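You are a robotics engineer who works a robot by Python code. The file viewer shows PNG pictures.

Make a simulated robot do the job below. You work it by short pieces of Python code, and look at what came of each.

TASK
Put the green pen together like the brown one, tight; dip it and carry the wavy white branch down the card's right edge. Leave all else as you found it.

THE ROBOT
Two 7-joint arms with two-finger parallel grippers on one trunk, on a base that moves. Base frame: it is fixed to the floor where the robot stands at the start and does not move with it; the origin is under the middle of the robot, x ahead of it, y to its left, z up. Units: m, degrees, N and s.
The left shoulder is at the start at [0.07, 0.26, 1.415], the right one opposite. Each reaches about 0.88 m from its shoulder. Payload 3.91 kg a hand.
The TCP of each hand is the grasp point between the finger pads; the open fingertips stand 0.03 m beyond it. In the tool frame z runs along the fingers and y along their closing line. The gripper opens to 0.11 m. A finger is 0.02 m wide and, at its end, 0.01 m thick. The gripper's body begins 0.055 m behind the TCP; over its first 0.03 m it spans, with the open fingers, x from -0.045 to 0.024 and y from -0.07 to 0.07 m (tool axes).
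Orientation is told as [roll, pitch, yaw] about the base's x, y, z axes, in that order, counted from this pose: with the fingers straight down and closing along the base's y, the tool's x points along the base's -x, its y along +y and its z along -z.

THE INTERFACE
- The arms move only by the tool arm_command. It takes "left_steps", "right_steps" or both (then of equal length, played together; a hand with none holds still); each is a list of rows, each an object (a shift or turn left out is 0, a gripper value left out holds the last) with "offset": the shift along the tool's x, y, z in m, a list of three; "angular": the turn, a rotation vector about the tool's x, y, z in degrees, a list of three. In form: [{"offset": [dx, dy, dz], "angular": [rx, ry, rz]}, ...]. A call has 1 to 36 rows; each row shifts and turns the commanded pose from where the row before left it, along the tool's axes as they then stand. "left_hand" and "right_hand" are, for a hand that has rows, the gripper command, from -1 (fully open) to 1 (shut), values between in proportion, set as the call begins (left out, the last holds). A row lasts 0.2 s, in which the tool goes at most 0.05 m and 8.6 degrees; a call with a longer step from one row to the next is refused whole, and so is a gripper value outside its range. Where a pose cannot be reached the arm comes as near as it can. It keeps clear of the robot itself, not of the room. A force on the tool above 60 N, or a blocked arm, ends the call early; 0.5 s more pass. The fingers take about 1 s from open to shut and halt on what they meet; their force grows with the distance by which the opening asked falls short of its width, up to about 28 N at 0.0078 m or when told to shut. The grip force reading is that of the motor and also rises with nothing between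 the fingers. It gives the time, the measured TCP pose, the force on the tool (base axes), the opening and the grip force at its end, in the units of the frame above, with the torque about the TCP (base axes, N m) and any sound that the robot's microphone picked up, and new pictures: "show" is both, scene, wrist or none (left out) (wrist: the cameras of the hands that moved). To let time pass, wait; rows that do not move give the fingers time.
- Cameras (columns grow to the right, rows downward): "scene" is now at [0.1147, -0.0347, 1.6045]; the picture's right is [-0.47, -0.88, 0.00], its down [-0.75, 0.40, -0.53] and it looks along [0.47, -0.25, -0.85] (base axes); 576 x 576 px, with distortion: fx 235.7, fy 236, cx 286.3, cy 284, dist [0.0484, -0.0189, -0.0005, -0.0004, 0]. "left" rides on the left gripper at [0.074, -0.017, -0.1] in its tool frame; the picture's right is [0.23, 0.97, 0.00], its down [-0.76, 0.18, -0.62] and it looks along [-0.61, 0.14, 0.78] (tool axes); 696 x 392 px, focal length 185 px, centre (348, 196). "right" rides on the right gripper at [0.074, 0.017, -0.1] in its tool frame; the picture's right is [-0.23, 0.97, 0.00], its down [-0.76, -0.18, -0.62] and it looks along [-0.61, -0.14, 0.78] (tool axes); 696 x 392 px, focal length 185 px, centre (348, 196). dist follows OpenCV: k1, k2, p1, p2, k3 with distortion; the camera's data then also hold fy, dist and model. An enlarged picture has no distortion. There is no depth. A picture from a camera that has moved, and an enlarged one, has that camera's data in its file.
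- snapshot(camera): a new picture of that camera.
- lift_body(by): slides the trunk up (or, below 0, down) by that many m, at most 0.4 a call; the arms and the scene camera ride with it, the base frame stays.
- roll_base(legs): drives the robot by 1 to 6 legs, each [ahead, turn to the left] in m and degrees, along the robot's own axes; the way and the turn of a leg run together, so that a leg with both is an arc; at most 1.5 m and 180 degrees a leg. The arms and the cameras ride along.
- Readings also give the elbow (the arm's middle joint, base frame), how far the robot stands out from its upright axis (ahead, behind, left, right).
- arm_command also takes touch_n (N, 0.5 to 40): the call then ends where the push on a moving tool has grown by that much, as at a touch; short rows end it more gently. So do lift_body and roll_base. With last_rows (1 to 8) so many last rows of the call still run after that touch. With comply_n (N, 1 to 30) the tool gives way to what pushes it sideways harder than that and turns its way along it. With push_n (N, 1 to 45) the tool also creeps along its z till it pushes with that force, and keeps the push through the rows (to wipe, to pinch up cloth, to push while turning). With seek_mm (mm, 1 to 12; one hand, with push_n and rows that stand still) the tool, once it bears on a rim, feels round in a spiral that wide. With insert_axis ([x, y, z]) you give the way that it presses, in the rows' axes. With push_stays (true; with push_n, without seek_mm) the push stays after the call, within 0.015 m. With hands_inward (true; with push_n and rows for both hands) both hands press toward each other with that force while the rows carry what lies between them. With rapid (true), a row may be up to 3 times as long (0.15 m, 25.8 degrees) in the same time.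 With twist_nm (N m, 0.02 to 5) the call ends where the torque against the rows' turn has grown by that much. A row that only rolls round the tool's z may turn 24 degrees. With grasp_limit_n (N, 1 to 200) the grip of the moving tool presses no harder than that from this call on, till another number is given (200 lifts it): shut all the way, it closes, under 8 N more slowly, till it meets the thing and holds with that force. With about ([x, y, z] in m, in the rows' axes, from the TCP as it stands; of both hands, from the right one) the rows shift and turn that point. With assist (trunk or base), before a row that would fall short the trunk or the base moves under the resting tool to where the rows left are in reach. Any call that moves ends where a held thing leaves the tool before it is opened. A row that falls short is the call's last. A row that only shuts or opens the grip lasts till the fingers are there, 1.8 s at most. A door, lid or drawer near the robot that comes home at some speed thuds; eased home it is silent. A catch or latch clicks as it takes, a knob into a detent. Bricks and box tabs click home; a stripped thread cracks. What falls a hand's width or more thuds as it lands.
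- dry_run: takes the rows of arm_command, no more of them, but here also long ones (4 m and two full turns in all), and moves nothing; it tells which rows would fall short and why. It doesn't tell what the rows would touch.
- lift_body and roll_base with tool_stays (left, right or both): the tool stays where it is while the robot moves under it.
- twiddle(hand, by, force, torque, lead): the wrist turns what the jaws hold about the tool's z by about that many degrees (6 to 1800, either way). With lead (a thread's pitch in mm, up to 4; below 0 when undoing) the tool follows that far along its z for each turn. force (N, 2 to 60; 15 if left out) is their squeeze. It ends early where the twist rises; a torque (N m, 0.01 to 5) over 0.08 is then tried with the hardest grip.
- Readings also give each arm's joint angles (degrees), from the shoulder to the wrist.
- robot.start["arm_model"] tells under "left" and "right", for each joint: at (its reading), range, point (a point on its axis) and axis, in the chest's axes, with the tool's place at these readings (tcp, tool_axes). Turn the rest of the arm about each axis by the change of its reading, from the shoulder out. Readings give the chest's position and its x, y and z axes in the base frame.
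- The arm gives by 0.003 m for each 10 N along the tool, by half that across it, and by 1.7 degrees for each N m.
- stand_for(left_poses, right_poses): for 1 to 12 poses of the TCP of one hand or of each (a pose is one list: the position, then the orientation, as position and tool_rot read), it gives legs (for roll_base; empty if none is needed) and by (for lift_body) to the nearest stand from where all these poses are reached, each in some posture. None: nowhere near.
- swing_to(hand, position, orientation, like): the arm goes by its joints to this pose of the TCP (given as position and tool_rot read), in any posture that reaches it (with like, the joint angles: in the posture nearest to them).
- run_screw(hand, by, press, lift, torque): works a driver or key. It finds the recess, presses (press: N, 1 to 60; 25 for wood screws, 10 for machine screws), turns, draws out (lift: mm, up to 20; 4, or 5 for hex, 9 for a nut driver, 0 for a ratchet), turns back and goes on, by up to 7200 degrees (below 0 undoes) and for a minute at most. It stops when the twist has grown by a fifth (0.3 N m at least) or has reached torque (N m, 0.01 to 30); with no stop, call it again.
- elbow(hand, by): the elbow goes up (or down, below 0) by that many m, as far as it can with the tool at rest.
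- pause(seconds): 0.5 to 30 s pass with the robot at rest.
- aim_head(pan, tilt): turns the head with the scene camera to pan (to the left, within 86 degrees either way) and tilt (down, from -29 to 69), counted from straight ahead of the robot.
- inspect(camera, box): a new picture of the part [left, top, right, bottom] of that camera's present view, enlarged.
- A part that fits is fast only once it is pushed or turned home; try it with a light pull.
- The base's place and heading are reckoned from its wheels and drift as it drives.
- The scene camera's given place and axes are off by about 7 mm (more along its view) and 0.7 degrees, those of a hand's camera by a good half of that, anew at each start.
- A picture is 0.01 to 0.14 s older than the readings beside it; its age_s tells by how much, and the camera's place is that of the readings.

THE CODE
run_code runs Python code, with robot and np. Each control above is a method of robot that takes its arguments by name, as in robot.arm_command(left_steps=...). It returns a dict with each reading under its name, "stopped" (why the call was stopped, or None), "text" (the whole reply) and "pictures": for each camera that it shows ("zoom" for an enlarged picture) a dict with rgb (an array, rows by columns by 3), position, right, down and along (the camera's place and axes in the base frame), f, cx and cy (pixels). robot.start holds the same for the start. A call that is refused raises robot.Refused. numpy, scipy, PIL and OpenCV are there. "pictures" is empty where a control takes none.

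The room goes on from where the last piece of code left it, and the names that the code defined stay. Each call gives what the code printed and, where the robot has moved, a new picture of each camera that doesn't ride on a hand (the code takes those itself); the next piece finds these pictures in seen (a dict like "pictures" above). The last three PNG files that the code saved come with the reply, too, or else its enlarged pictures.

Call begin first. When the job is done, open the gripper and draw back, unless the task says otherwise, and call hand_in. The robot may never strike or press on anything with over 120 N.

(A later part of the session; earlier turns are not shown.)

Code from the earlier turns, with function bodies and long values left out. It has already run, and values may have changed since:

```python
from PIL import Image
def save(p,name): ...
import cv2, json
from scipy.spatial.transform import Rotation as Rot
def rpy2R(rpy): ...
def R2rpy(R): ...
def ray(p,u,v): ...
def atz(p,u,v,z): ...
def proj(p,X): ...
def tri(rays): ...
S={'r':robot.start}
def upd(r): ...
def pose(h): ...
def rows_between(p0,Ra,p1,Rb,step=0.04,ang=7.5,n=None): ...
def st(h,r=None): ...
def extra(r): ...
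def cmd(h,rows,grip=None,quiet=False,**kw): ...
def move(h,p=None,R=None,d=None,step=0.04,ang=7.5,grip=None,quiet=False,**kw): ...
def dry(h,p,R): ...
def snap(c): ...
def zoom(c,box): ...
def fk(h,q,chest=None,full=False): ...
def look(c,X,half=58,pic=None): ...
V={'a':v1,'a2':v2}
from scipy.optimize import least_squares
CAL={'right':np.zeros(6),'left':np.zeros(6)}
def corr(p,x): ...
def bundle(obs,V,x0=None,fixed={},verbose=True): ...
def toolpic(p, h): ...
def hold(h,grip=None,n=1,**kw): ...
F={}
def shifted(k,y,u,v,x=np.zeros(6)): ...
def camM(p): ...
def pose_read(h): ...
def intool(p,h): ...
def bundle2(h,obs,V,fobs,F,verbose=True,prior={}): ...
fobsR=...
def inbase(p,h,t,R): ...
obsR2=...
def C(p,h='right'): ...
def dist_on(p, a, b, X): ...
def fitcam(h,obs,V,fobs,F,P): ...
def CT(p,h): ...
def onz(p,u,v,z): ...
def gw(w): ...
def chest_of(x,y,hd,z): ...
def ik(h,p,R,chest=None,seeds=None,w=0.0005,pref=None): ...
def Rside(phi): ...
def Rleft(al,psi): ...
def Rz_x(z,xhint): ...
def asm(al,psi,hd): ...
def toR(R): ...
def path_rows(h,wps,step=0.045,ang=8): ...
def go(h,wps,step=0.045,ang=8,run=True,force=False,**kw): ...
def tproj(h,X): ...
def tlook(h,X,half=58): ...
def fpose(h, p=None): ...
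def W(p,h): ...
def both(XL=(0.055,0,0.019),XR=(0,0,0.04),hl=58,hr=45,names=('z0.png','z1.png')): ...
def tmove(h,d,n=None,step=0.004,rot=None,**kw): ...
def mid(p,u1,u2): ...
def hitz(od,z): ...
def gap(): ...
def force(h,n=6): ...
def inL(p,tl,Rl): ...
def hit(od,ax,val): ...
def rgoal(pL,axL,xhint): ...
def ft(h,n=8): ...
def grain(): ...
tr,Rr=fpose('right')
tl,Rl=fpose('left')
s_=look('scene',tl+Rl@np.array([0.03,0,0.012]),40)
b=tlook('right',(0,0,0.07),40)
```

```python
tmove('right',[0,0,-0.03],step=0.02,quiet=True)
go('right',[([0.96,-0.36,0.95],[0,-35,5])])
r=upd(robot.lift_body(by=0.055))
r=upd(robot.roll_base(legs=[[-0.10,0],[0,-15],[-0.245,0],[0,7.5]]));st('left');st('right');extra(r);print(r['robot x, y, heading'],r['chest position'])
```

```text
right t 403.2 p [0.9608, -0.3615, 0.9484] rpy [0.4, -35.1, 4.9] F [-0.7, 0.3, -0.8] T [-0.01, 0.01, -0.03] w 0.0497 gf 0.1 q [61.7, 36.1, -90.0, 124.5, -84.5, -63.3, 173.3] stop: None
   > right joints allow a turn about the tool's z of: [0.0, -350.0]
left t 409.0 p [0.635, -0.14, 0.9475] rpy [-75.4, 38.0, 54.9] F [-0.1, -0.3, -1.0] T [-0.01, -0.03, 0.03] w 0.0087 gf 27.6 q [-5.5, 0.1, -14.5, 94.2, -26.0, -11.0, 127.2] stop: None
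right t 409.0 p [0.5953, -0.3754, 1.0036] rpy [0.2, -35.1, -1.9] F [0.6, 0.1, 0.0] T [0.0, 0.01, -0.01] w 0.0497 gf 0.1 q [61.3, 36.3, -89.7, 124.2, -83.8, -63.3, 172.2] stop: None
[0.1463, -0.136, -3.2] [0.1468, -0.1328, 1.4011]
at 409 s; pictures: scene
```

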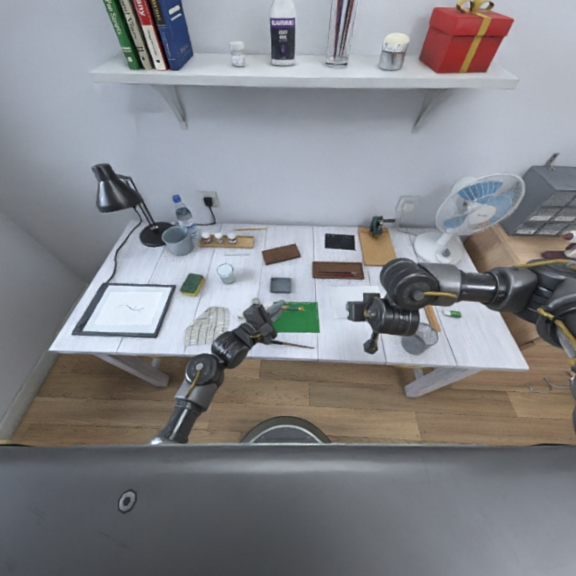

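```python
go('left',[([0.56,0.12,0.97],None)])
go('right',[([0.66,-0.33,0.93],[0,-30,0])])
print(S['r']['right_elbow'])
r=upd(robot.elbow(hand='right',by=-0.2));st('right');print(r['right_elbow'])
go('right',[([0.735,-0.275,0.83],[0,-5,-4])],grip=-1)
pr=snap('right');save(pr,'z0.png')
def wlook(h,X,half=58):
    t,R=pose(h);p=tlook(h,R.T@(np.array(X)-t),half);p['W']=W(p,h);return p
K={}
K['a']=wlook('right',[0.70,-0.27,0.74],150);save(K['a'],'z1.png')
```

```text
left t 410.8 p [0.5615, 0.1218, 0.9696] rpy [-75.4, 38.0, 55.0] F [-0.5, 0.0, -0.1] T [0.03, 0.01, -0.02] w 0.0087 gf 27.6 q [-22.5, 27.1, 7.3, 106.8, -38.7, 9.6, 147.7] stop: None
   > left joints allow a turn about the tool's z of: [340.0, -30.0]
right t 412.0 p [0.659, -0.3281, 0.9318] rpy [0.0, -29.8, -0.1] F [0.1, -0.6, -0.2] T [0.0, -0.02, -0.02] w 0.0497 gf 0.1 q [57.8, 29.5, -90.4, 100.2, -55.6, -55.6, 138.7] stop: None
   > right joints allow a turn about the tool's z of: [210.0, -340.0]
[0.4828, -0.5768, 1.2165]
right t 414.4 p [0.6605, -0.3297, 0.9312] rpy [0.0, -29.8, -0.1] F [-0.3, -0.2, 0.8] T [0.01, 0.02, 0.03] w 0.0497 gf 0.1 q [12.2, 12.6, -24.2, 102.5, -28.5, -79.2, 52.3] stop: None
[0.3014, -0.4732, 1.0446]
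right t 416.1 p [0.7347, -0.2739, 0.8308] rpy [-0.2, -5.1, -3.9] F [-0.6, 0.8, 0.2] T [0.02, -0.01, -0.01] w 0.1094 gf 0.0 q [34.7, -4.1, -21.2, 46.1, -24.7, -73.7, 44.8] stop: None
   > right joints allow a turn about the tool's z of: [90.0, -330.0]
at 416 s; pictures: scene, z0.png, z1.png
```

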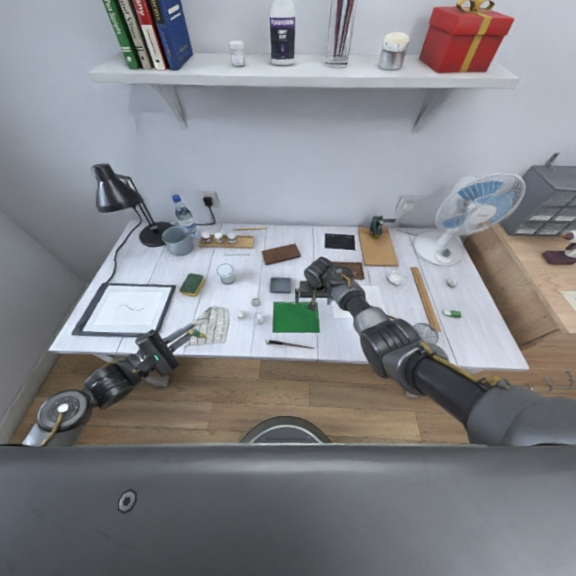

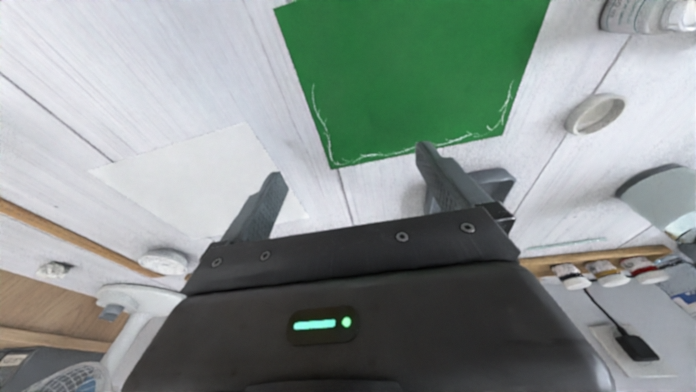

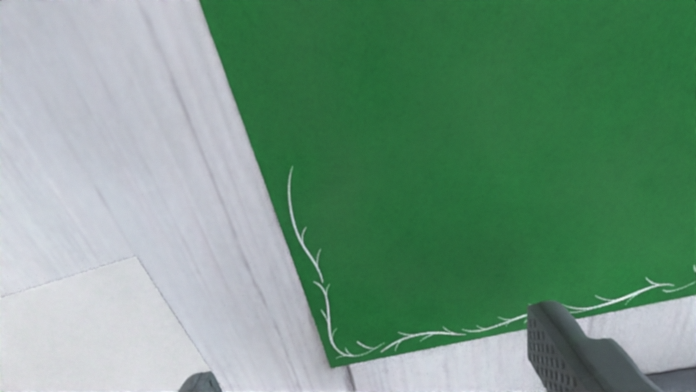

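```python
K['a0']=zoom('right',[255,0,565,175]);K['a0']['W']=W(K['a0'],'right');save(K['a0'],'z0.png')
go('right',[([0.70,-0.21,0.88],[0,-10,10])])
K['b']=wlook('right',[0.70,-0.21,0.74],150);save(K['b'],'z1.png')
go('right',[([0.71,-0.10,0.87],[0,-15,25])])
K['j1']=wlook('right',[0.697,-0.057,0.77],58);save(K['j1'],'z2.png')
```

```text
right t 417.0 p [0.6986, -0.2104, 0.8799] rpy [-0.1, -10.1, 9.8] F [0.2, -1.0, -0.2] T [0.03, 0.0, -0.01] w 0.1094 gf 0.1 q [27.0, -5.9, -23.5, 67.4, -32.9, -83.5, 44.0] stop: None
   > right joints allow a turn about the tool's z of: [70.0, -330.0]
right t 418.1 p [0.711, -0.0999, 0.8715] rpy [0.0, -15.1, 25.2] F [0.1, 0.0, 1.2] T [-0.01, 0.02, 0.0] w 0.1094 gf 0.0 q [34.7, -12.3, -38.3, 51.3, -27.2, -68.6, 38.2] stop: None
   > right joints allow a turn about the tool's z of: [0.0, -320.0]
at 418 s; pictures: scene, z0.png, z1.png, z2.png
```

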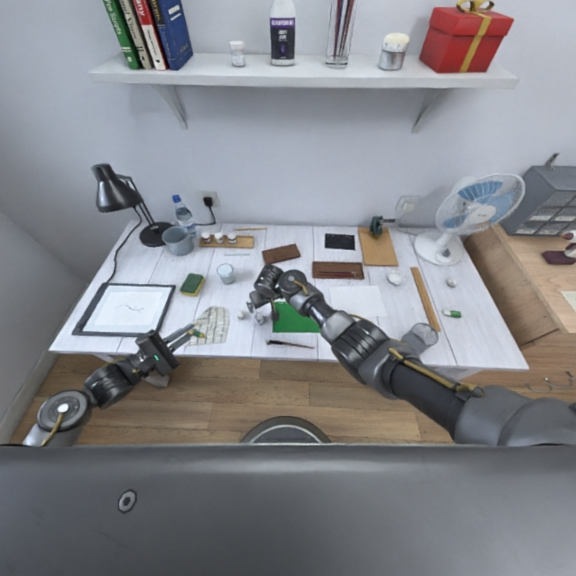

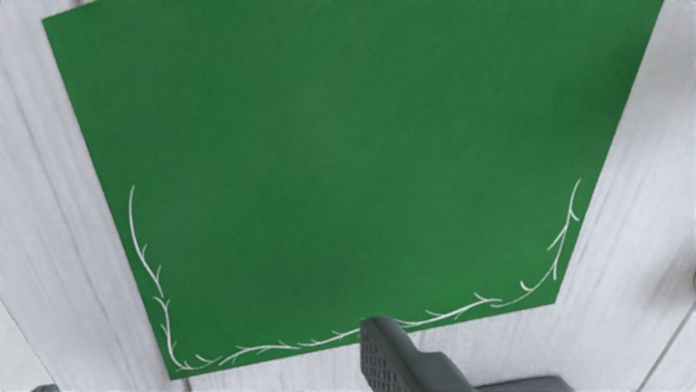

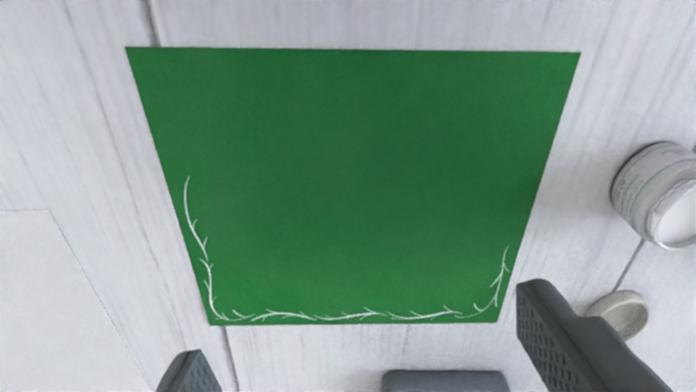

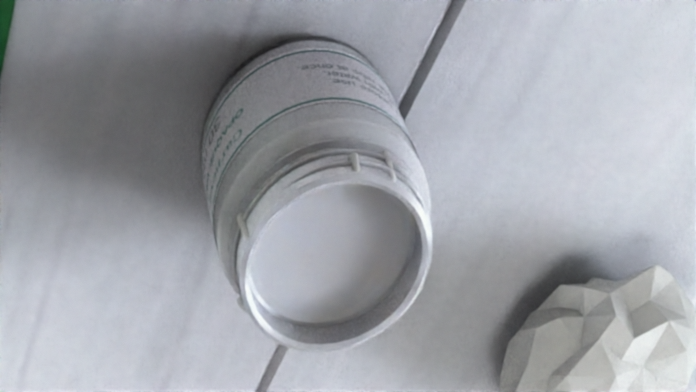

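```python
go('right',[([0.69,-0.085,0.855],[0,-20,80])])
K['j2']=wlook('right',[0.697,-0.057,0.775],58);save(K['j2'],'z0.png')
Wa,Wa0,Wb=K['a']['W'],K['a0']['W'],K['b']['W']
CN={}
for n,rs in dict(NR=[(Wa0,42,19),(Wb,125,46)],FR=[(Wa0,170,380),(Wb,209,324),(Wa,331,367)],FL=[(Wa0,555,303),(Wb,496,323)],end=[(Wa0,134,185),(Wb,189,176),(Wa,292,167)]).items():
    CN[n],e=tri([ray(*r_) for r_ in rs]);print(n,CN[n],np.array(e)*1000)
ZC=0.7425
CN['NL']=atz(Wb,581,52,ZC);print(CN['NL'])
def rect(p,x0,x1,y0,y1,z,res=0.00025,O=np.zeros(3),ex=np.array([1,0,0.]),ey=np.array([0,1,0.])):
    xs=np.arange(x1,x0,-res);ys=np.arange(y1,y0,-res)
    X=O+xs[:,None,None]*ex+ys[None,:,None]*ey;X[...,2]=z
    M=np.array([p['right'],p['down'],p['along']]);c=(X-p['position'])@M.T
    u=p['cx']+p['f']*c[...,0]/c[...,2];v=p['cy']+p['f']*c[...,1]/c[...,2]
    return cv2.remap(p['rgb'],u.astype('f4'),v.astype('f4'),cv2.INTER_CUBIC)
Image.fromarray(rect(Wb,0.62,0.80,-0.32,-0.10,ZC)).save('z1.png')
```

```text
right t 420.0 p [0.6888, -0.0849, 0.8551] rpy [0.1, -20.3, 80.2] F [0.0, 0.6, -0.1] T [0.02, 0.0, -0.01] w 0.1094 gf 0.1 q [42.7, -11.6, -39.4, 35.1, -51.1, -46.6, 2.8] stop: None
   > right joints allow a turn about the tool's z of: [50.0, -260.0]
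NR [ 0.6346 -0.2941  0.7441] [0.1983 0.1983]
FR [ 0.7758 -0.3059  0.7387] [0.4415 0.8427 0.5321]
FL [ 0.7802 -0.1223  0.7508] [0.3113 0.3113]
end [ 0.6837 -0.2858  0.7438] [0.2879 0.013  0.2961]
[ 0.6476 -0.1098  0.7425]
at 420 s; pictures: scene, z0.png, z1.png
```

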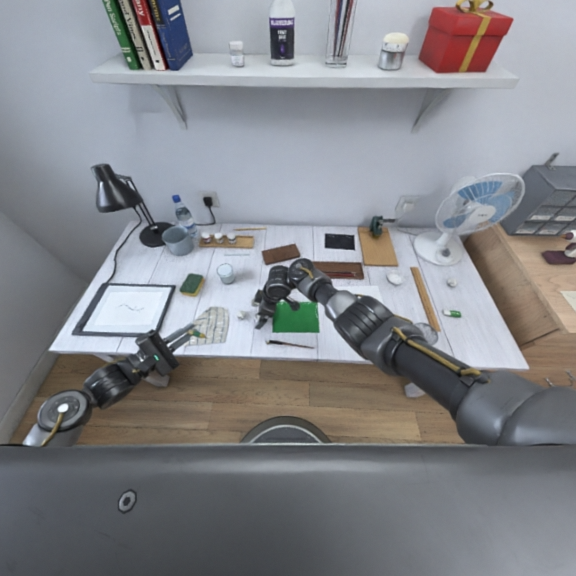

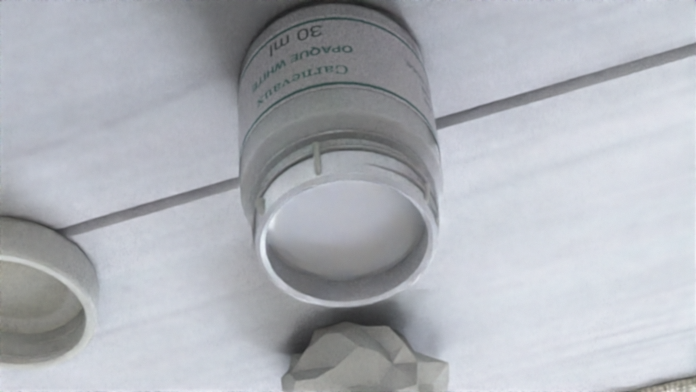

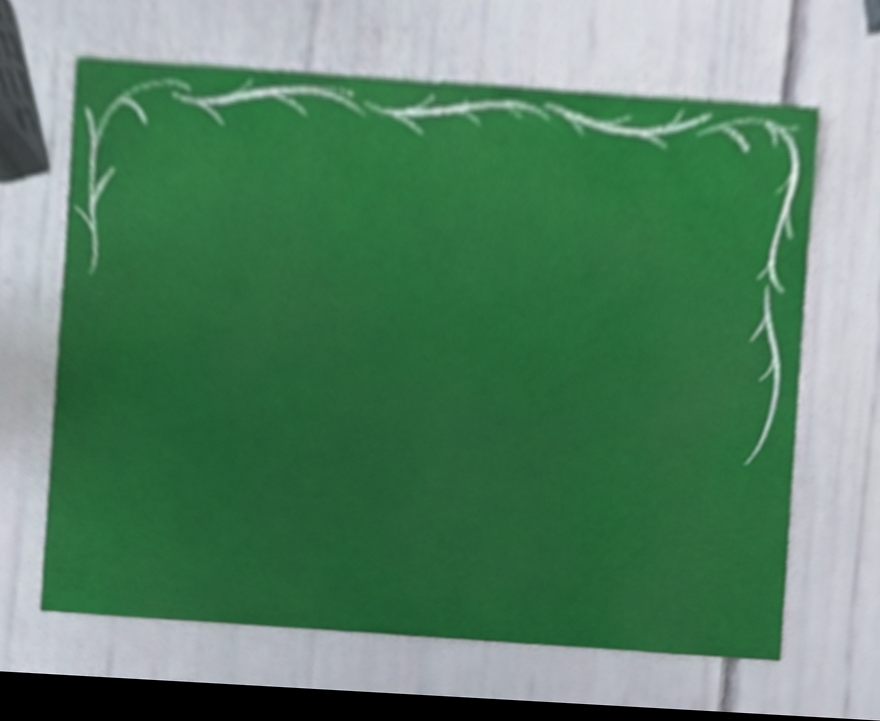

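```python
J1,J2=K['j1']['W'],K['j2']['W']
rim={0:[(248,268),(290,200),(345,184),(400,200),(424,245),(400,305),(330,344),(270,323)],1:[(266,238),(300,192),(350,180),(400,192),(428,232),(400,284),(345,301),(290,283)]}
ink={0:[(265,305),(300,322),(340,320),(380,298),(408,255)],1:[(280,258),(310,273),(345,281),(385,270),(415,243)]}
def fitc(pts,x0,fix=None):
    def res(x):
        c=x if fix is None else np.r_[fix[0],fix[1],x[0],fix[3]]
        return [ (np.linalg.norm(atz((J1,J2)[k],u,v,c[2])[:2]-c[:2])-c[3])*1000 for k in pts for u,v in pts[k]]
    s=least_squares(res,x0,x_scale=0.001);print(s.x,np.round(s.fun,2));return s.x
JR=fitc(rim,[0.697,-0.057,0.785,0.013])
JI=fitc(ink,[0.78],JR)
print('jar base',atz(J2,330,2,ZC),atz(J1,300,37,ZC))
```

```text
[ 0.6956 -0.0648  0.7952  0.013 ] [ 0.2   0.13 -0.58 -0.37  0.28  0.35  0.65 -0.09 -0.27  0.13  0.11  0.24
  0.13 -0.01 -0.13 -0.78]
[0.7902] [ 0.02  0.06  0.15  0.06 -0.32 -0.08 -0.5   0.36  0.14 -0.13]
jar base [ 0.6922 -0.0711  0.7425] [ 0.6848 -0.0657  0.7425]
at 420 s; pictures: none, as the robot has not moved
```

```python
go('right',[([0.68,-0.16,0.87],[0,-15,40]),([0.665,-0.33,0.83],[0,0,-4])],grip=0.8)
go('right',[([0.665,-0.33,0.79],[0,0,-4])],step=0.01,touch_n=3)
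move('right',d=[0,0,-0.022],step=0.0007,touch_n=2.5)
print(fpose('right')[0],force('right'))
move('right',d=[0,0,0.012],step=0.004,quiet=True)
K['c']=wlook('right',[0.668,-0.29,0.748],150);save(K['c'],'z0.png');print(fpose('right')[0])
```

```text
right t 422.9 p [0.6635, -0.3299, 0.831] rpy [-0.1, 0.2, -4.5] F [-0.3, 0.6, 0.5] T [0.0, 0.0, 0.02] w 0.0115 gf 0.1 q [23.5, -0.8, -7.5, 64.1, -42.3, -86.8, 50.6] stop: None
   > right joints allow a turn about the tool's z of: [190.0, -330.0]
right t 425.1 p [0.6652, -0.3315, 0.7883] rpy [0.2, 0.1, -3.9] F [-1.0, -0.5, 0.2] T [0.03, 0.01, 0.0] w 0.0115 gf 0.0 q [25.9, 1.5, -15.2, 53.8, -36.0, -76.0, 48.7] stop: None
   > right joints allow a turn about the tool's z of: [140.0, -330.0]
right t 428.4 p [0.6667, -0.3299, 0.7799] rpy [0.2, 0.1, -3.9] F [-0.6, -0.6, 0.9] T [-0.03, 0.01, -0.01] w 0.0115 gf 0.4 q [26.4, 1.7, -16.6, 51.5, -34.5, -73.9, 48.1] stop: stopped in row 14 (right hand): the force on the tool changed by as much as was asked; the commanded pose now lies on the row's line, as far along as the tool got
   > right joints allow a turn about the tool's z of: [130.0, -330.0]
   > stopped in row 14 (right hand): the force on the tool changed by as much as was asked; the commanded pose now lies on the row's line, as far along as the tool got
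[ 0.6667 -0.3302  0.7801] [-0.22 -0.47  0.43]
[ 0.6667 -0.3297  0.7926]
at 431 s; pictures: scene, z0.png
```

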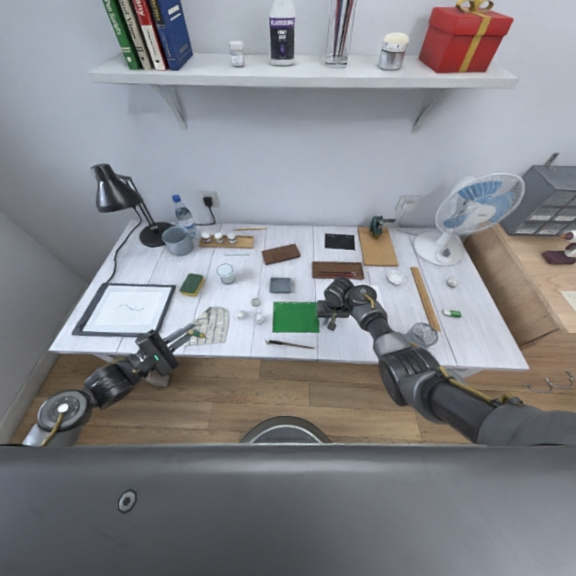

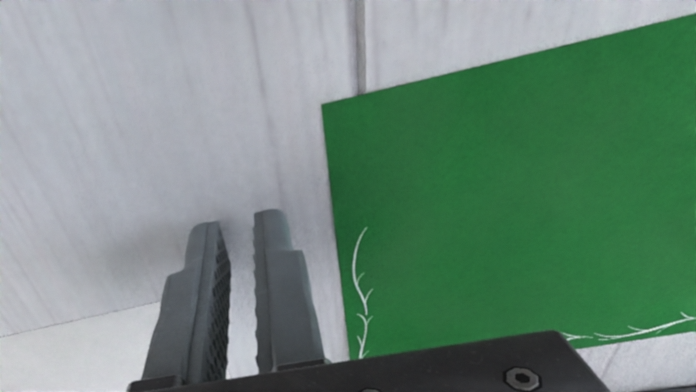

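```python
ZC=0.7504
def rawW(p,h):
    # undo the old calibration of a W picture
    x=CAL[h];q=dict(p['W']);M2=np.array([q['right'],q['down'],q['along']]).T
    M=M2@Rot.from_rotvec(x[3:6]).as_matrix().T
    q['position']=q['position']-M@x[:3];q['right'],q['down'],q['along']=M.T;return q
VV=dict(V)
VV['p']=rawW(K['a'],'right');VV['p0']=rawW(K['a0'],'right');VV['q']=rawW(K['b'],'right');VV['r']=rawW(K['c'],'right')
RAWJ=[rawW(K['j1'],'right'),rawW(K['j2'],'right')]
obsK=[('p0','kNR',42,19),('q','kNR',125,46),('r','kNR',321,104),('p0','kFR',170,380),('q','kFR',209,324),('p','kFR',331,367),('p0','kFL',555,303),('q','kFL',496,323),('p0','kend',134,185),('q','kend',189,176),('p','kend',292,167),('r','kend',367,227),('p0','kend2',580,179),('q','kend2',508,247)]
def bundle3(h,obs,V,fobs,F,zfix):
    names=sorted({o[1] for o in obs});views=sorted({o[0][0] for o in obs})
    P0=np.array([tri([ray(V[o[0]],o[2],o[3]) for o in obs if o[1]==n])[0] for n in names]);nP=len(names)
    def res(x):
        P=dict(zip(names,x[6:6+3*nP].reshape(-1,3)));D=dict(zip(views,x[6+3*nP:].reshape(-1,6)));out=[]
        for v,n,u,w in obs:
            o,d=ray(corr(V[v],x[:6]),u,w);d=Rot.from_rotvec(D[v[0]][3:]).apply(d);out+=list(np.cross(P[n]-o-D[v[0]][:3],d)/0.0003)
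        for k,X,u,w in fobs:
            o,d=ray(corr(intool(F[k],h),x[:6]),u,w);out+=list(np.cross(np.array(X)-o,d)/0.0005)
        out+=[(P[n][2]-z)/0.0005 for n,z in zfix.items()]
        return np.r_[out,(x[6+3*nP:].reshape(-1,6)/np.array([.0007]*3+[.0015]*3)).ravel(),x[:3]/0.003,x[3:6]/0.006]
    s=least_squares(res,np.r_[np.zeros(6),P0.ravel(),np.zeros(6*len(views))],x_scale=0.001)
    P=dict(zip(names,s.x[6:6+3*nP].reshape(-1,3)))
    print('cal',s.x[:3]*1000,np.degrees(s.x[3:6]),'cost',s.cost)
    for n in names: print(n,P[n])
    e=np.linalg.norm(s.fun[:3*len(obs)].reshape(-1,3),axis=1)*0.3
    print([(o[0],o[1],float(round(x,2))) for o,x in zip(obs,e)])
    print('fing',np.linalg.norm(s.fun[3*len(obs):3*len(obs)+3*len(fobs)].reshape(-1,3),axis=1)*0.5)
    print('view offs',s.x[6+3*nP:].reshape(-1,6)*1000)
    return s.x[:6],P
print(CAL['right'][:3]*1000,np.degrees(CAL['right'][3:]))
cal2,P2=bundle3('right',obsR2+obsK,VV,fobsR,F,dict(kNR=ZC,kFR=ZC,kFL=ZC,kend=ZC,kend2=ZC,BL=.7658,BR=.7658,FR=.7658))
```

```text
[ 1.4864 -0.5471 -2.2402] [-0.3701  0.0544 -0.1269]
cal [ 1.7986 -0.234  -2.2397] [-0.2679 -0.037  -0.2312] cost 24.457944565260018
BL [ 1.0518 -0.0776  0.7658]
BR [ 1.0911 -0.2396  0.7659]
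FR [ 1.0153 -0.258   0.7656]
grip [ 1.0545 -0.1626  0.8073]
kFL [ 0.7798 -0.1227  0.7506]
kFR [ 0.7675 -0.3022  0.7503]
kNR [ 0.6343 -0.2928  0.7502]
kend [ 0.6819 -0.2845  0.7505]
kend2 [ 0.7283 -0.1261  0.7503]
plug [ 1.0678 -0.215   0.775 ]
ring [ 1.0418 -0.1101  0.7739]
sh [ 1.0206 -0.2115  0.7811]
stud [ 1.0241 -0.2246  0.7804]
tend [ 0.9972 -0.1109  0.7802]
tip [ 1.0637 -0.2112  0.7904]
[('a', 'FR', 0.14), ('a', 'BR', 0.12), ('a', 'BL', 0.12), ('a', 'grip', 0.37), ('a', 'ring', 0.1), ('a', 'stud', 0.31), ('a', 'sh', 0.12), ('a2', 'tip', 0.18), ('a2', 'plug', 0.16), ('b', 'BR', 0.27), ('b', 'BL', 0.16), ('b', 'grip', 0.23), ('b', 'ring', 0.12), ('b', 'stud', 0.29), ('b', 'sh', 0.37), ('b', 'tend', 0.26), ('b2', 'BR', 0.42), ('b2', 'tip', 0.06), ('b2', 'plug', 0.42), ('c', 'FR', 0.05), ('c', 'grip', 0.1), ('c', 'stud', 0.18), ('c', 'plug', 0.26), ('d', 'BR', 0.05), ('d', 'grip', 0.14), ('d', 'ring', 0.23), ('d', 'tend', 0.26), ('d2', 'tip', 0.09), ('d2', 'plug', 0.11), ('e', 'FR', 0.2), ('e', 'BR', 0.12), ('e', 'BL', 0.27), ('e', 'grip', 0.36), ('e', 'ring', 0.23), ('e', 'stud', 0.41), ('e', 'sh', 0.27), ('e', 'tip', 0.12), ('e', 'plug', 0.28), ('p0', 'kNR', 0.1), ('q', 'kNR', 0.13), ('r', 'kNR', 0.16), ('p0', 'kFR', 0.32), ('q', 'kFR', 0.31), ('p', 'kFR', 0.21), ('p0', 'kFL', 0.22), ('q', 'kFL', 0.22), ('p0', 'kend', 0.25), ('q', 'kend', 0.03), ('p', 'kend', 0.31), ('r', 'kend', 0.09), ('p0', 'kend2', 0.24), ('q', 'kend2', 0.23)]
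fing [0.2445 0.2167 0.5109 0.5875 0.1862 0.1785 0.2963]
view offs [[-0.299   0.7714  0.13    0.1491  0.3076  0.6524]
 [-0.0182 -0.048  -0.6256 -0.3286  0.8596  0.074 ]
 [-0.2497 -0.521   0.4436 -0.6263 -0.0556 -0.1937]
 [-0.0867 -0.2693 -0.2192 -0.1815  0.2916 -0.3522]
 [ 0.6536  0.067   0.6159  0.9724 -1.474  -0.3266]
 [-0.4019 -0.023  -0.2621  0.5392  0.6718 -1.3242]
 [ 0.2061 -0.3835  0.3973 -1.2328 -0.4891  1.3848]
 [ 0.1957  0.4065  0.1094  0.2782 -0.1536 -0.0454]]
at 431 s; pictures: none, as the robot has not moved
```

```python
CAL['right']=cal2
# pen frame: p (to the nib), m (side the nib points to), c (hollow side); origin = plug top centre
rho=np.radians(40);be=np.radians(50)
uP=np.array([0,np.sin(rho),np.cos(rho)]);pP=np.array([1.,0,0])
zP=np.cos(be)*pP+np.sin(be)*uP;xP=np.sin(be)*pP-np.cos(be)*uP
R_PT=np.array([xP,np.cross(zP,xP),zP]).T   # right tool axes in the pen frame
tipP=np.array([0.0153,0.0047,0.0031]);graspP=np.array([-0.033,0,0])
tcpP=graspP-0.019*zP
tipT=R_PT.T@(tipP-tcpP);print('tip in tool',tipT)
def draw_R(psi,beta):
    # pen heading psi, inclination beta, tool y level
    return Rot.from_euler('z',psi,degrees=True).as_matrix()@Rot.from_euler('y',beta-40,degrees=True).as_matrix()@rpy2R([0,0,180])
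def dip_R(psi,inc,roll=90):
    f,i,r_=np.radians([psi,inc,roll]);p=np.array([np.cos(f)*np.cos(i),np.sin(f)*np.cos(i),-np.sin(i)])
    w=np.array([np.sin(f),-np.cos(f),0]);u=np.cross(p,w)
    m=np.sin(r_)*u+np.cos(r_)*w;c=np.cross(p,m)
    return np.array([p,m,c]).T@R_PT
print(np.allclose(draw_R(30,32),dip_R(30,32,40)))
c=(np.array(S['r']['chest position']),np.array(S['r']['chest axes']).T)
sd=[[20,10,-20,70,-20,-70,100],[20,10,-20,70,20,-70,-120],[20,10,-20,70,-20,-70,0]]
for psi in (60,45,30,0):
    Rd=draw_R(psi,32);print('draw',psi,[ik('right',np.array([x,-0.285,ZC])-Rd@tipT,Rd,c,seeds=[s_]) for x in (0.66,) for s_ in sd[:2]])
for psi in (-90,-60,-30,0):
  for inc,roll in ((60,90),(55,65)):
    Rd=dip_R(psi,inc,roll);print('dip',psi,inc,roll,Rd[:,2],[ik('right',np.array([0.696,-0.06,0.78])-Rd@tipT,Rd,c,seeds=[s_],pref=[30,10,-20,70,0,-50,0]) for s_ in sd[2:]])
```

```text
tip in tool [0.0335 0.0016 0.0542]
True
draw 60 [(array([ 13.,  -8.,  -2.,  72.,   1., -82., 120.]), 0.0), (array([  27.,   11.,  -29.,   62.,  -62.,  -60., -159.]), 0.0)]
draw 45 [(array([ 11.,  -7.,  -6.,  75.,   5., -81., 134.]), 0.0), (array([  18.,    4.,  -14.,   69.,  -49.,  -73., -166.]), 0.0)]
draw 30 [(array([ 10.,  -6., -11.,  77.,   7., -80., 152.]), 0.0), (array([  13.,    0.,  -13.,   75.,  -29.,  -78., -171.]), 0.0)]
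draw 0 [(array([ 10.,  -9., -20.,  74.,  33., -77., 165.]), 0.0), (array([  12.,    1.,  -23.,   76.,  -15.,  -79., -146.]), 0.0)]
dip -90 60 90 [ 0.5868  0.105  -0.8029] [(array([ 31., -12., -72.,  52.,  10., -54.,  12.]), 0.0)]
dip -90 55 65 [ 0.3237  0.2    -0.9248] [(array([ 36., -14., -55.,  44., -22., -53.,   3.]), 0.0)]
dip -60 60 90 [ 0.4557  0.3844 -0.8029] [(array([ 25.,  -6., -53.,  61., -12., -44., -16.]), 0.0)]
dip -60 55 65 [ 0.1804  0.3351 -0.9248] [(array([ 40., -13., -51.,  40., -40., -43., -16.]), 0.0)]
dip -30 60 90 [ 0.2024  0.5607 -0.8029] [(array([ 33.,  -5., -45.,  49., -41., -31., -29.]), 0.0)]
dip -30 55 65 [-0.0114  0.3804 -0.9248] [(array([ 48., -18., -38.,  16., -47., -38., -56.]), 0.0)]
dip 0 60 90 [-0.105   0.5868 -0.8029] [(array([  59.,  -13., -119.,   24.,  -30.,   34.,    2.]), 0.0)]
dip 0 55 65 [-0.2     0.3237 -0.9248] [(array([  47.,  -23.,   -3.,   11.,  -20.,  -63., -127.]), 0.045)]
at 431 s; pictures: none, as the robot has not moved
```

```python
# pen in the left tool frame
axL=np.array([1,0.003,0.02]);axL/=np.linalg.norm(axL)
zl=np.array([0,0,1.])-axL*axL[2];zl/=np.linalg.norm(zl);yl=np.cross(zl,axL)
mL=-0.766*yl-0.643*zl;R_LP=np.array([axL,mL,np.cross(axL,mL)]).T
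oL=np.array([0.0846,0.0003,0.0121])+0.0095*axL
R_LR=R_LP@R_PT;t_LR=oL+R_LP@tcpP;print(R_LR,t_LR)
for h_,i_,ro in ((15,0,0),(10,25,0),(0,30,0),(-10,30,0),(0,30,20),(-20,40,20),(-20,20,20)):
    f,i=np.radians([h_,i_]);p=np.array([np.cos(f)*np.cos(i),np.sin(f)*np.cos(i),-np.sin(i)]);w=np.array([np.sin(f),-np.cos(f),0]);up=-np.cross(p,w)
    z=np.cos(np.radians(ro))*w+np.sin(np.radians(ro))*up
    RL=np.array([p,np.cross(z,p),z]).T;tL=np.array([0.66,-0.12,0.96])
    print(h_,i_,ro,'L',ik('left',tL,RL,c,seeds=[[10,25,-30,80,-30,0,100],[10,25,-30,80,-30,0,-100]],pref=[10,15,-20,70,0,0,50]),'R',ik('right',tL+RL@t_LR,RL@R_LR,c,seeds=[[10,25,-30,80,-30,0,100],[10,25,-30,80,-30,0,-100]],pref=[10,15,-20,70,0,0,0]))
```

```text
[[ 0.753   0.003   0.658 ]
 [ 0.0021 -1.0001  0.0021]
 [ 0.658  -0.0002 -0.7531]] [0.0486 0.0002 0.0259]
15 0 0 L (array([ 24.,  25., -51.,  74., -24.,  31., -67.]), 0.0) R (array([ 31.,  13., -57.,  62., -15.,  29., -64.]), 0.0)
10 25 0 L (array([ 30.,  26., -61.,  71., -20.,  37., -37.]), 0.0) R (array([ 30.,  16., -55.,  71., -22.,   6., -43.]), 0.0)
0 30 0 L (array([ 39.,  25., -73.,  63., -20.,  49., -29.]), 0.0) R (array([ 24.,  15., -50.,  78., -18.,  -6., -41.]), 0.0)
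-10 30 0 L (array([ 47.,  22., -87.,  54., -15.,  62., -24.]), 0.0) R (array([ 16.,  12., -44.,  83., -11., -14., -46.]), 0.0)
0 30 20 L (array([ 29.,  19., -63.,  56.,  -8.,  61., -28.]), 0.0) R (array([ 35.,  17., -57.,  80., -30., -17., -40.]), 0.0)
-20 40 20 L (array([ 40.,  15., -81.,  40.,  -3.,  78.,  -7.]), 0.0) R (array([ 25.,  15., -49.,  88., -24., -36., -31.]), 0.0)
-20 20 20 L (array([ 42.,   5., -83.,  19.,   2.,  96., -21.]), 0.0) R (array([ 17.,  12., -47.,  92.,  -2., -34., -64.]), 0.0)
at 431 s; pictures: none, as the robot has not moved
```

```python
def handR(h_,i_,ro):
    f,i=np.radians([h_,i_]);p=np.array([np.cos(f)*np.cos(i),np.sin(f)*np.cos(i),-np.sin(i)]);w=np.array([np.sin(f),-np.cos(f),0]);up=-np.cross(p,w)
    z=np.cos(np.radians(ro))*w+np.sin(np.radians(ro))*up
    return np.array([p,np.cross(z,p),z]).T
for h_,i_,ro in ((15,45,0),(20,50,0),(15,45,15),(25,40,10)):
  for tL in ([0.62,-0.13,0.97],):
    RL=handR(h_,i_,ro);tL=np.array(tL)
    print(h_,i_,ro,'L',ik('left',tL,RL,c,seeds=[[10,25,-30,80,-30,0,0]],pref=[10,15,-20,70,0,0,0]),'R',ik('right',tL+RL@t_LR,RL@R_LR,c,seeds=[[10,25,-30,80,-30,0,0]],pref=[10,15,-20,70,0,0,0]))
```

```text
15 45 0 L (array([ 17.,  25., -46.,  84., -26.,  24., -24.]), 0.0) R (array([ 36.,  21., -62.,  79., -33.,   0., -21.]), 0.0)
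20 50 0 L (array([ 14.,  25., -46.,  87., -21.,  21., -19.]), 0.0) R (array([ 41.,  20., -67.,  75., -38.,   5., -17.]), 0.0)
15 45 15 L (array([ 10.,  21., -44.,  81., -14.,  32., -26.]), 0.0) R (array([ 43.,  19., -65.,  76., -45.,  -3., -25.]), 0.0)
25 40 10 L (array([  6.,  19., -40.,  86., -12.,  24., -34.]), 0.0) R (array([ 47.,  18., -72.,  71., -40.,  10., -30.]), 0.0)
at 431 s; pictures: none, as the robot has not moved
```

```python
move('right',d=[0,0,0.05],step=0.02,quiet=True)
RL=handR(15,45,0);tL=np.array([0.62,-0.13,0.97]);RR=RL@R_LR;tR=tL+RL@t_LR
go('right',[([0.66,-0.33,0.92],[0,-25,20]),(tR-0.16*RR[:,2],RR)],grip=gw(0.036))
cmd('left',[{'angular':[0,0,8]}]*18)
go('left',[(tL,RL)],step=0.03)
```

```text
right t 435.9 p [0.6202, -0.2823, 1.0094] rpy [-56.8, -32.2, 144.0] F [-0.2, 0.2, 0.3] T [0.0, 0.0, -0.03] w 0.0362 gf 0.1 q [18.6, 26.2, -17.7, 97.7, -70.2, -6.7, -23.4] stop: None
   > right joints allow a turn about the tool's z of: [200.0, -160.0]
left t 439.9 p [0.561, 0.1214, 0.9698] rpy [52.7, -71.1, -98.4] F [0.7, -0.5, -0.8] T [-0.01, 0.02, -0.01] w 0.0087 gf 27.2 q [-22.3, 39.9, -10.1, 107.6, -17.1, 12.4, 10.4] stop: None
   > left joints allow a turn about the tool's z of: [190.0, -170.0]
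left t 442.3 p [0.6189, -0.1296, 0.9685] rpy [89.8, -45.0, -164.9] F [0.2, 0.1, -0.5] T [-0.04, 0.02, -0.02] w 0.0087 gf 27.1 q [15.4, 23.4, -41.5, 83.0, -31.5, 23.4, -27.0] stop: None
   > left joints allow a turn about the tool's z of: [200.0, -220.0]
at 442 s; pictures: scene
```

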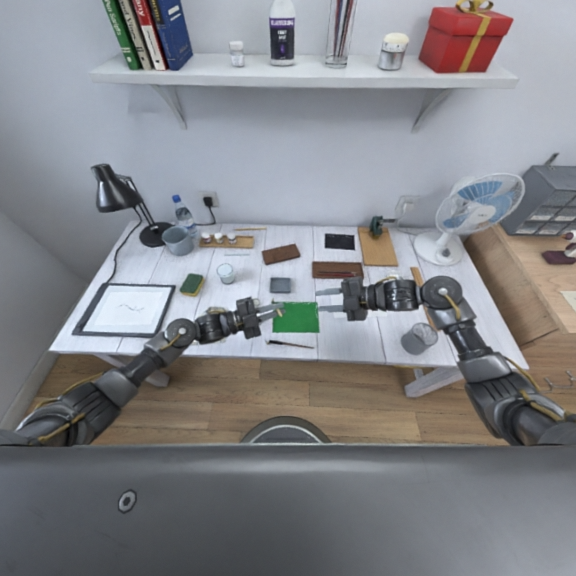

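```python
def rgoal2(back):
    tl,Rl=fpose('left');tr,Rr=fpose('right');RR=Rl@R_LR
    return pose('right')[0]+(tl+Rl@t_LR-back*RR[:,2])-tr,RR
go('right',[rgoal2(0.09)],step=0.025)
go('right',[rgoal2(0.04)],step=0.008,touch_n=3)
a,b=both(XL=(0.06,0,0.012),XR=(0.005,0,0.06),hl=100,hr=90)
s_=look('scene',pose('left')[0]+RL@np.array([0.03,0,0.03]),45);save(s_,'z2.png')
```

```text
right t 443.4 p [0.6359, -0.2198, 0.9748] rpy [-57.1, -32.3, 144.1] F [0.1, -0.3, 0.6] T [0.01, 0.0, 0.01] w 0.0362 gf 0.0 q [20.2, 18.8, -23.4, 89.3, -64.5, -11.1, -30.1] stop: None
   > right joints allow a turn about the tool's z of: [210.0, -160.0]
right t 445.8 p [0.6495, -0.1786, 0.9529] rpy [-56.8, -32.2, 144.1] F [0.2, -0.6, 0.4] T [-0.02, 0.02, 0.01] w 0.0362 gf 0.1 q [22.0, 13.8, -27.0, 81.5, -60.0, -12.4, -35.4] stop: None
   > right joints allow a turn about the tool's z of: [220.0, -190.0]
at 446 s; pictures: scene, z0.png, z1.png, z2.png
```

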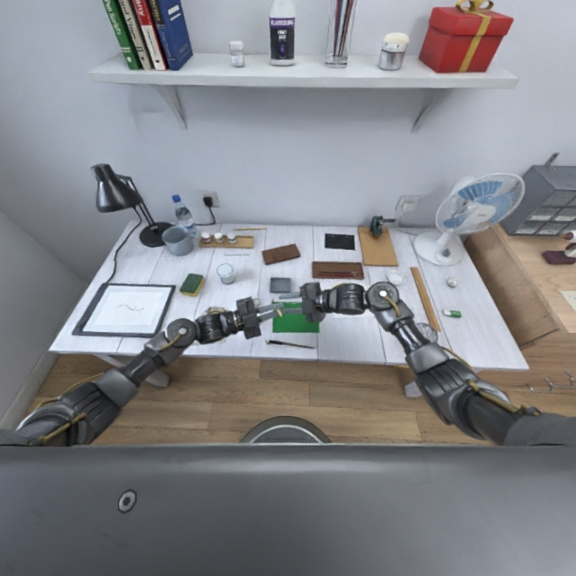

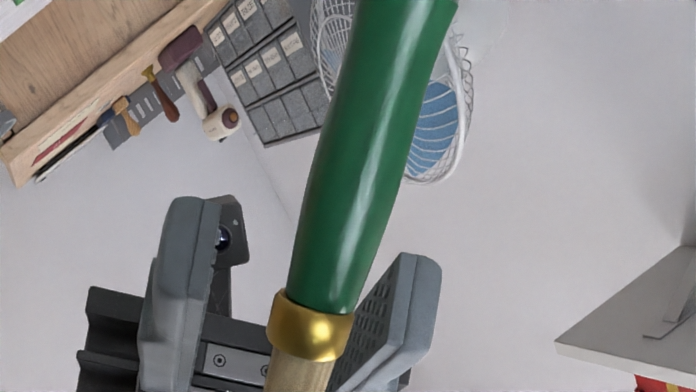

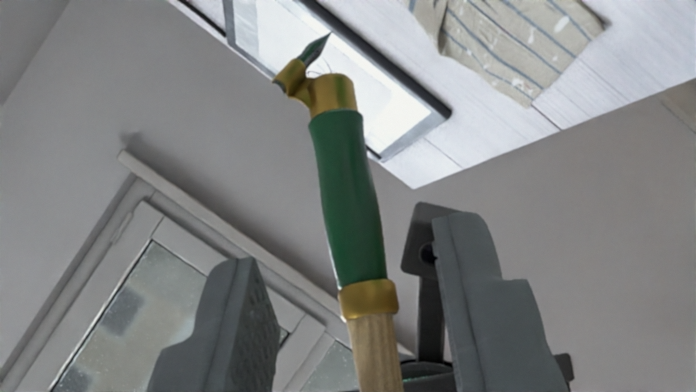

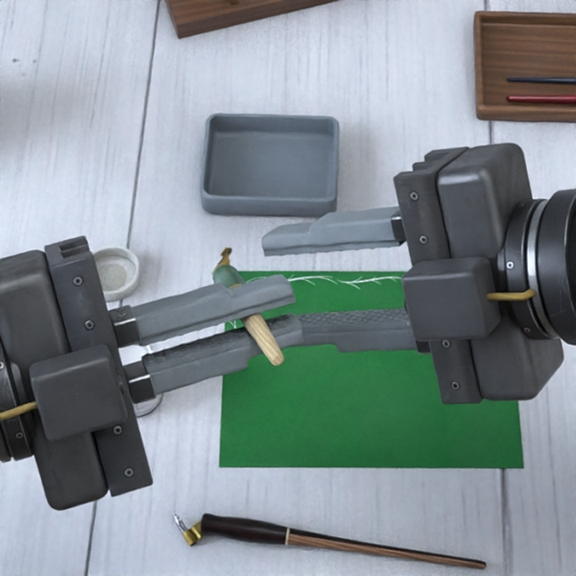

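```python
pT=R_PT.T@pP
def onpenplane(od,back):
    # plane through the expected pen axis, containing tool y
    nrm=np.cross(pT,[0,1,0]);P0=np.array([0,0,0.019+back]);o,d=od
    return o+d*((P0-o)@nrm)/(d@nrm)
for u1,u2 in [((309,122),(363,112)),((324,215),(379,205)),((346,322),(393,316))]: print(onpenplane(mid(b['T'],u1,u2),0.04)*1000)
print('tip',onpenplane(ray(b['T'],331,32),0.04+0.005)*1000)
```

```text
[19.0162  0.1092 74.9565]
[ 1.2631 -0.0457 60.0599]
[-19.3456  -0.2616  42.7672]
tip [34.0631  2.1171 92.5823]
at 446 s; pictures: none, as the robot has not moved
```

```python
tmove('right',[0,0,0.040],step=0.003,touch_n=3)
a,b=both(XL=(0.05,0,0.02),XR=(0.008,0,0.03),hl=110,hr=100)
```

```text
right t 448.9 p [0.6599, -0.1436, 0.9331] rpy [-56.8, -32.2, 144.1] F [-0.5, -0.2, 0.2] T [0.01, -0.03, 0.02] w 0.0362 gf 0.0 q [23.6, 9.6, -29.9, 74.4, -55.9, -12.4, -39.9] stop: None
   > right joints allow a turn about the tool's z of: [170.0, -200.0]
at 449 s; pictures: scene, z0.png, z1.png
```

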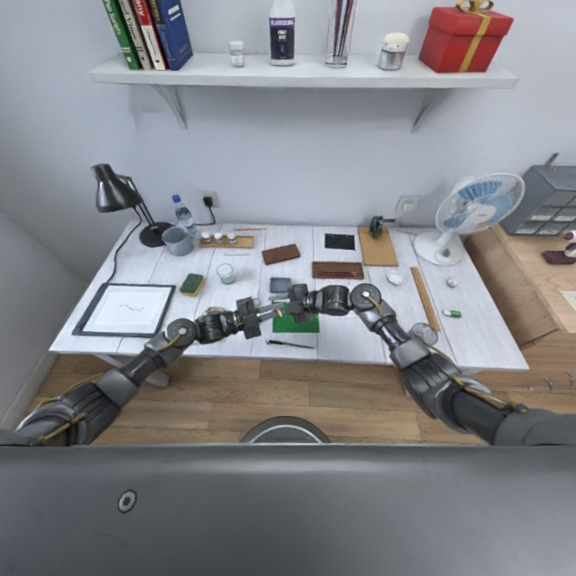

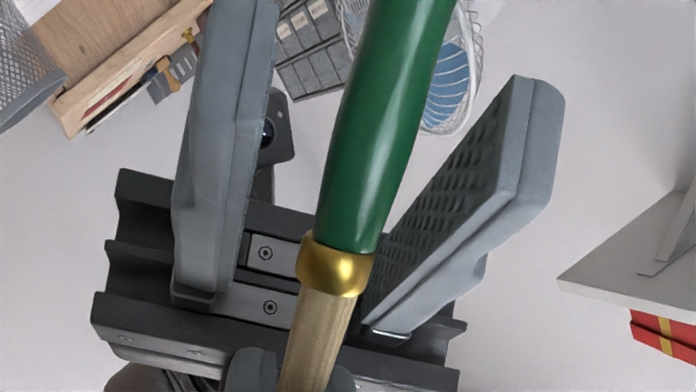

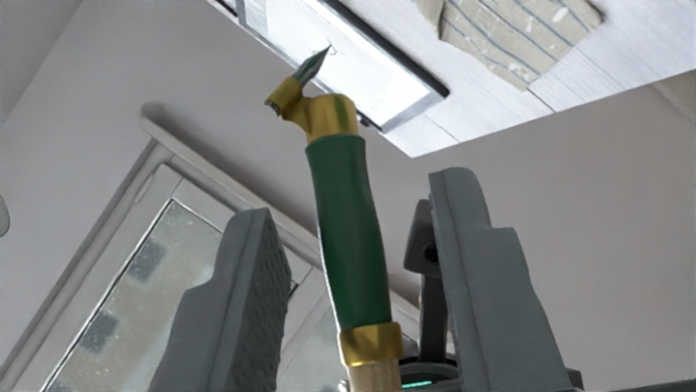

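```python
hold('right',1,1,grasp_limit_n=6,quiet=True);hold('right',1,2,grasp_limit_n=200)
hold('left',gw(0.035),2,quiet=True)
tmove('left',[0,0,-0.06],step=0.006,touch_n=3)
b=tlook('right',(0.012,0,0.035),80);save(b,'z1.png');PEN0=b
```

```text
right t 451.8 p [0.6601, -0.1447, 0.9325] rpy [-57.0, -32.4, 144.1] F [0.2, -0.4, 0.3] T [0.04, 0.03, -0.03] w 0.0123 gf 25.4 q [23.7, 9.6, -30.0, 74.2, -55.9, -12.2, -39.8] stop: None
   > left_mean force: [-0.87, 0.01, -0.71]
   > right_mean force: [0.98, 0.33, 0.44]
   > right joints allow a turn about the tool's z of: [170.0, -200.0]
left t 455.6 p [0.6049, -0.0719, 0.9674] rpy [89.9, -45.0, -165.0] F [0.0, 0.1, 0.0] T [0.0, -0.01, 0.02] w 0.0344 gf 0.0 q [11.9, 30.1, -39.0, 86.6, -32.2, 27.6, -25.8] stop: None
   > left joints allow a turn about the tool's z of: [190.0, -220.0]
at 456 s; pictures: scene, z1.png
```

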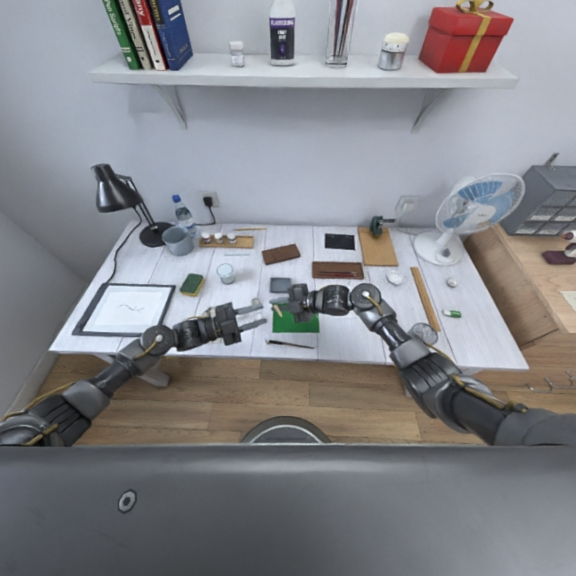

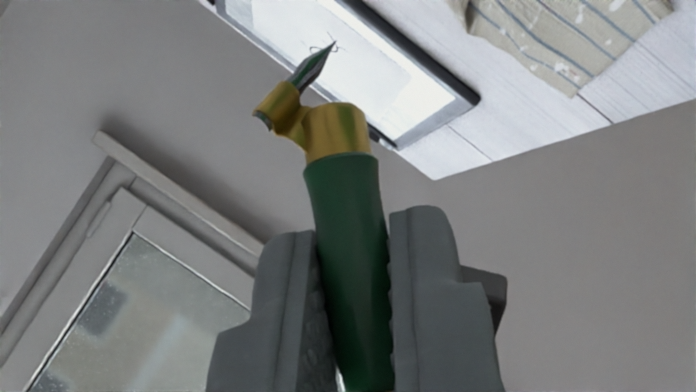

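```python
hold('left',-1,1,quiet=True)
tmove('left',[0,0,-0.04],step=0.02,quiet=True)
go('left',[([0.63,0.035,0.885],[0,-40,-55])])
K['j3']=wlook('left',[0.697,-0.06,0.78],45);save(K['j3'],'z0.png')
```

```text
left t 460.2 p [0.6283, 0.0344, 0.8853] rpy [0.1, -40.0, -55.0] F [-0.2, 0.0, 0.2] T [-0.01, 0.01, 0.0] w 0.1099 gf 0.1 q [11.6, 33.6, -30.6, 97.2, -46.8, -29.5, 37.1] stop: None
   > left joints allow a turn about the tool's z of: [230.0, -160.0]
at 460 s; pictures: scene, z0.png
```

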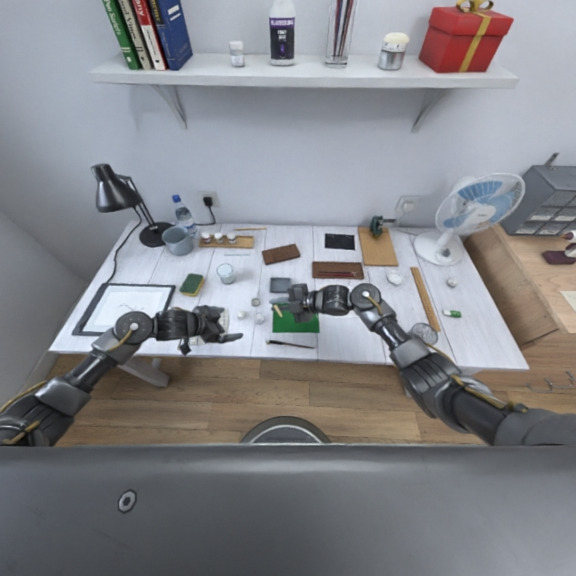

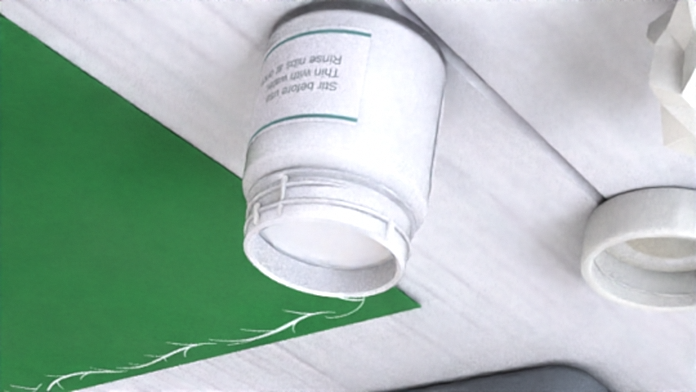

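```python
JV=[corr(RAWJ[0],cal2),corr(RAWJ[1],cal2),K['j3']['W']]
rim[2]=[(251,243),(280,222),(320,217),(365,230),(396,258),(380,286),(335,294),(285,281)]
ink[2]=[(275,250),(305,265),(345,270),(385,260)]
def fitc(pts,x0,fix=None):
    def res(x):
        c=x if fix is None else np.r_[fix[0],fix[1],x[0],fix[3]]
        return [ (np.linalg.norm(atz(JV[k],u,v,c[2])[:2]-c[:2])-c[3])*1000 for k in pts for u,v in pts[k]]
    s=least_squares(res,x0,x_scale=0.001);print(s.x,np.round(s.fun,2));return s.x
JR=fitc(rim,[0.697,-0.057,0.785,0.013]);JI=fitc(ink,[0.78],JR)
print('FL corner by left cam',atz(JV[2],421,306,ZC),'FR?',P2['kFL'])
# pen point cloud in the pen frame
def cyl(a,b,r,n=12,k=6):
    a,b=np.array(a,float),np.array(b,float);d=(b-a)/np.linalg.norm(b-a);u=np.cross(d,[0,0,1.]);u/=np.linalg.norm(u);v=np.cross(d,u)
    return np.array([a+(b-a)*t+r*(np.cos(q)*u+np.sin(q)*v) for t in np.linspace(0,1,k) for q in np.linspace(0,2*np.pi,n,endpoint=False)])
heelP=np.array([-0.0014,-0.0134,0.002]);nibd=(tipP-heelP)/np.linalg.norm(tipP-heelP)
cloud=np.vstack([cyl([0,0,0],[-0.0095,0,0],0.006),cyl([-0.0095,0,0],[-0.05,0,0],0.007,k=20),cyl(heelP,heelP+0.010*nibd,0.0028),cyl(heelP+0.01*nibd,tipP-0.006*nibd,0.0022),[tipP]])
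for inc in (55,60,65,70,75):
  Rd=dip_R(-60,inc,90)@R_PT.T
  Q=(cloud-tipP)@Rd.T
  for dep in (0.005,0.007,0.009):
    m=Q[:,2]<dep+0.005+0.001
    pts=Q[m,:2];c0,r0=cv2.minEnclosingCircle((pts*1000).astype('f4'))
    print(inc,dep,'centre',np.round(c0,1),'r',round(r0,1),'plug low',round(Q[:72,2].min()*1000,1),'clamp low',round(Q[312:384,2].min()*1000,1))
```

```text
[ 0.697  -0.0622  0.7913  0.0135] [ 1.28  0.52 -0.96 -1.53 -1.15 -0.68  0.72  0.83 -0.99 -1.01 -0.87 -0.21
  0.42  0.86  0.65 -0.63  0.5   0.36  1.4   0.72 -0.37 -0.75  0.46  0.44]
[0.7865] [ 0.84  0.3  -0.29 -1.05 -1.85 -0.27 -0.39  0.74  0.65  0.34  0.38  0.69
 -0.2  -1.24]
FL corner by left cam [ 0.7791 -0.1211  0.7504] FR? [ 0.7798 -0.1227  0.7506]
55 0.005 centre [ 0.6 -1.8] r 2.7 plug low 11.8 clamp low 13.7
55 0.007 centre [-3.6  0.6] r 7.7 plug low 11.8 clamp low 13.7
55 0.009 centre [-3.2  1.7] r 9.0 plug low 11.8 clamp low 13.7
60 0.005 centre [ 0.9 -2.4] r 2.9 plug low 12.6 clamp low 13.1
60 0.007 centre [-2.3  0.3] r 7.5 plug low 12.6 clamp low 13.1
60 0.009 centre [-2.9 -0.3] r 8.6 plug low 12.6 clamp low 13.1
65 0.005 centre [ 1.3 -2.8] r 3.1 plug low 13.3 clamp low 12.5
65 0.007 centre [ 1.8 -3.7] r 4.1 plug low 13.3 clamp low 12.5
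65 0.009 centre [-1.9 -2. ] r 8.5 plug low 13.3 clamp low 12.5
70 0.005 centre [ 1.7 -3.6] r 3.9 plug low 13.9 clamp low 11.7
70 0.007 centre [ 2.  -4.1] r 4.6 plug low 13.9 clamp low 11.7
70 0.009 centre [-1.2 -3. ] r 8.5 plug low 13.9 clamp low 11.7
75 0.005 centre [ 2.3 -4.6] r 5.1 plug low 14.4 clamp low 10.9
75 0.007 centre [ 2.5 -5.1] r 5.6 plug low 14.4 clamp low 10.9
75 0.009 centre [-0.3 -4.4] r 8.9 plug low 14.4 clamp low 10.9
at 460 s; pictures: none, as the robot has not moved
```

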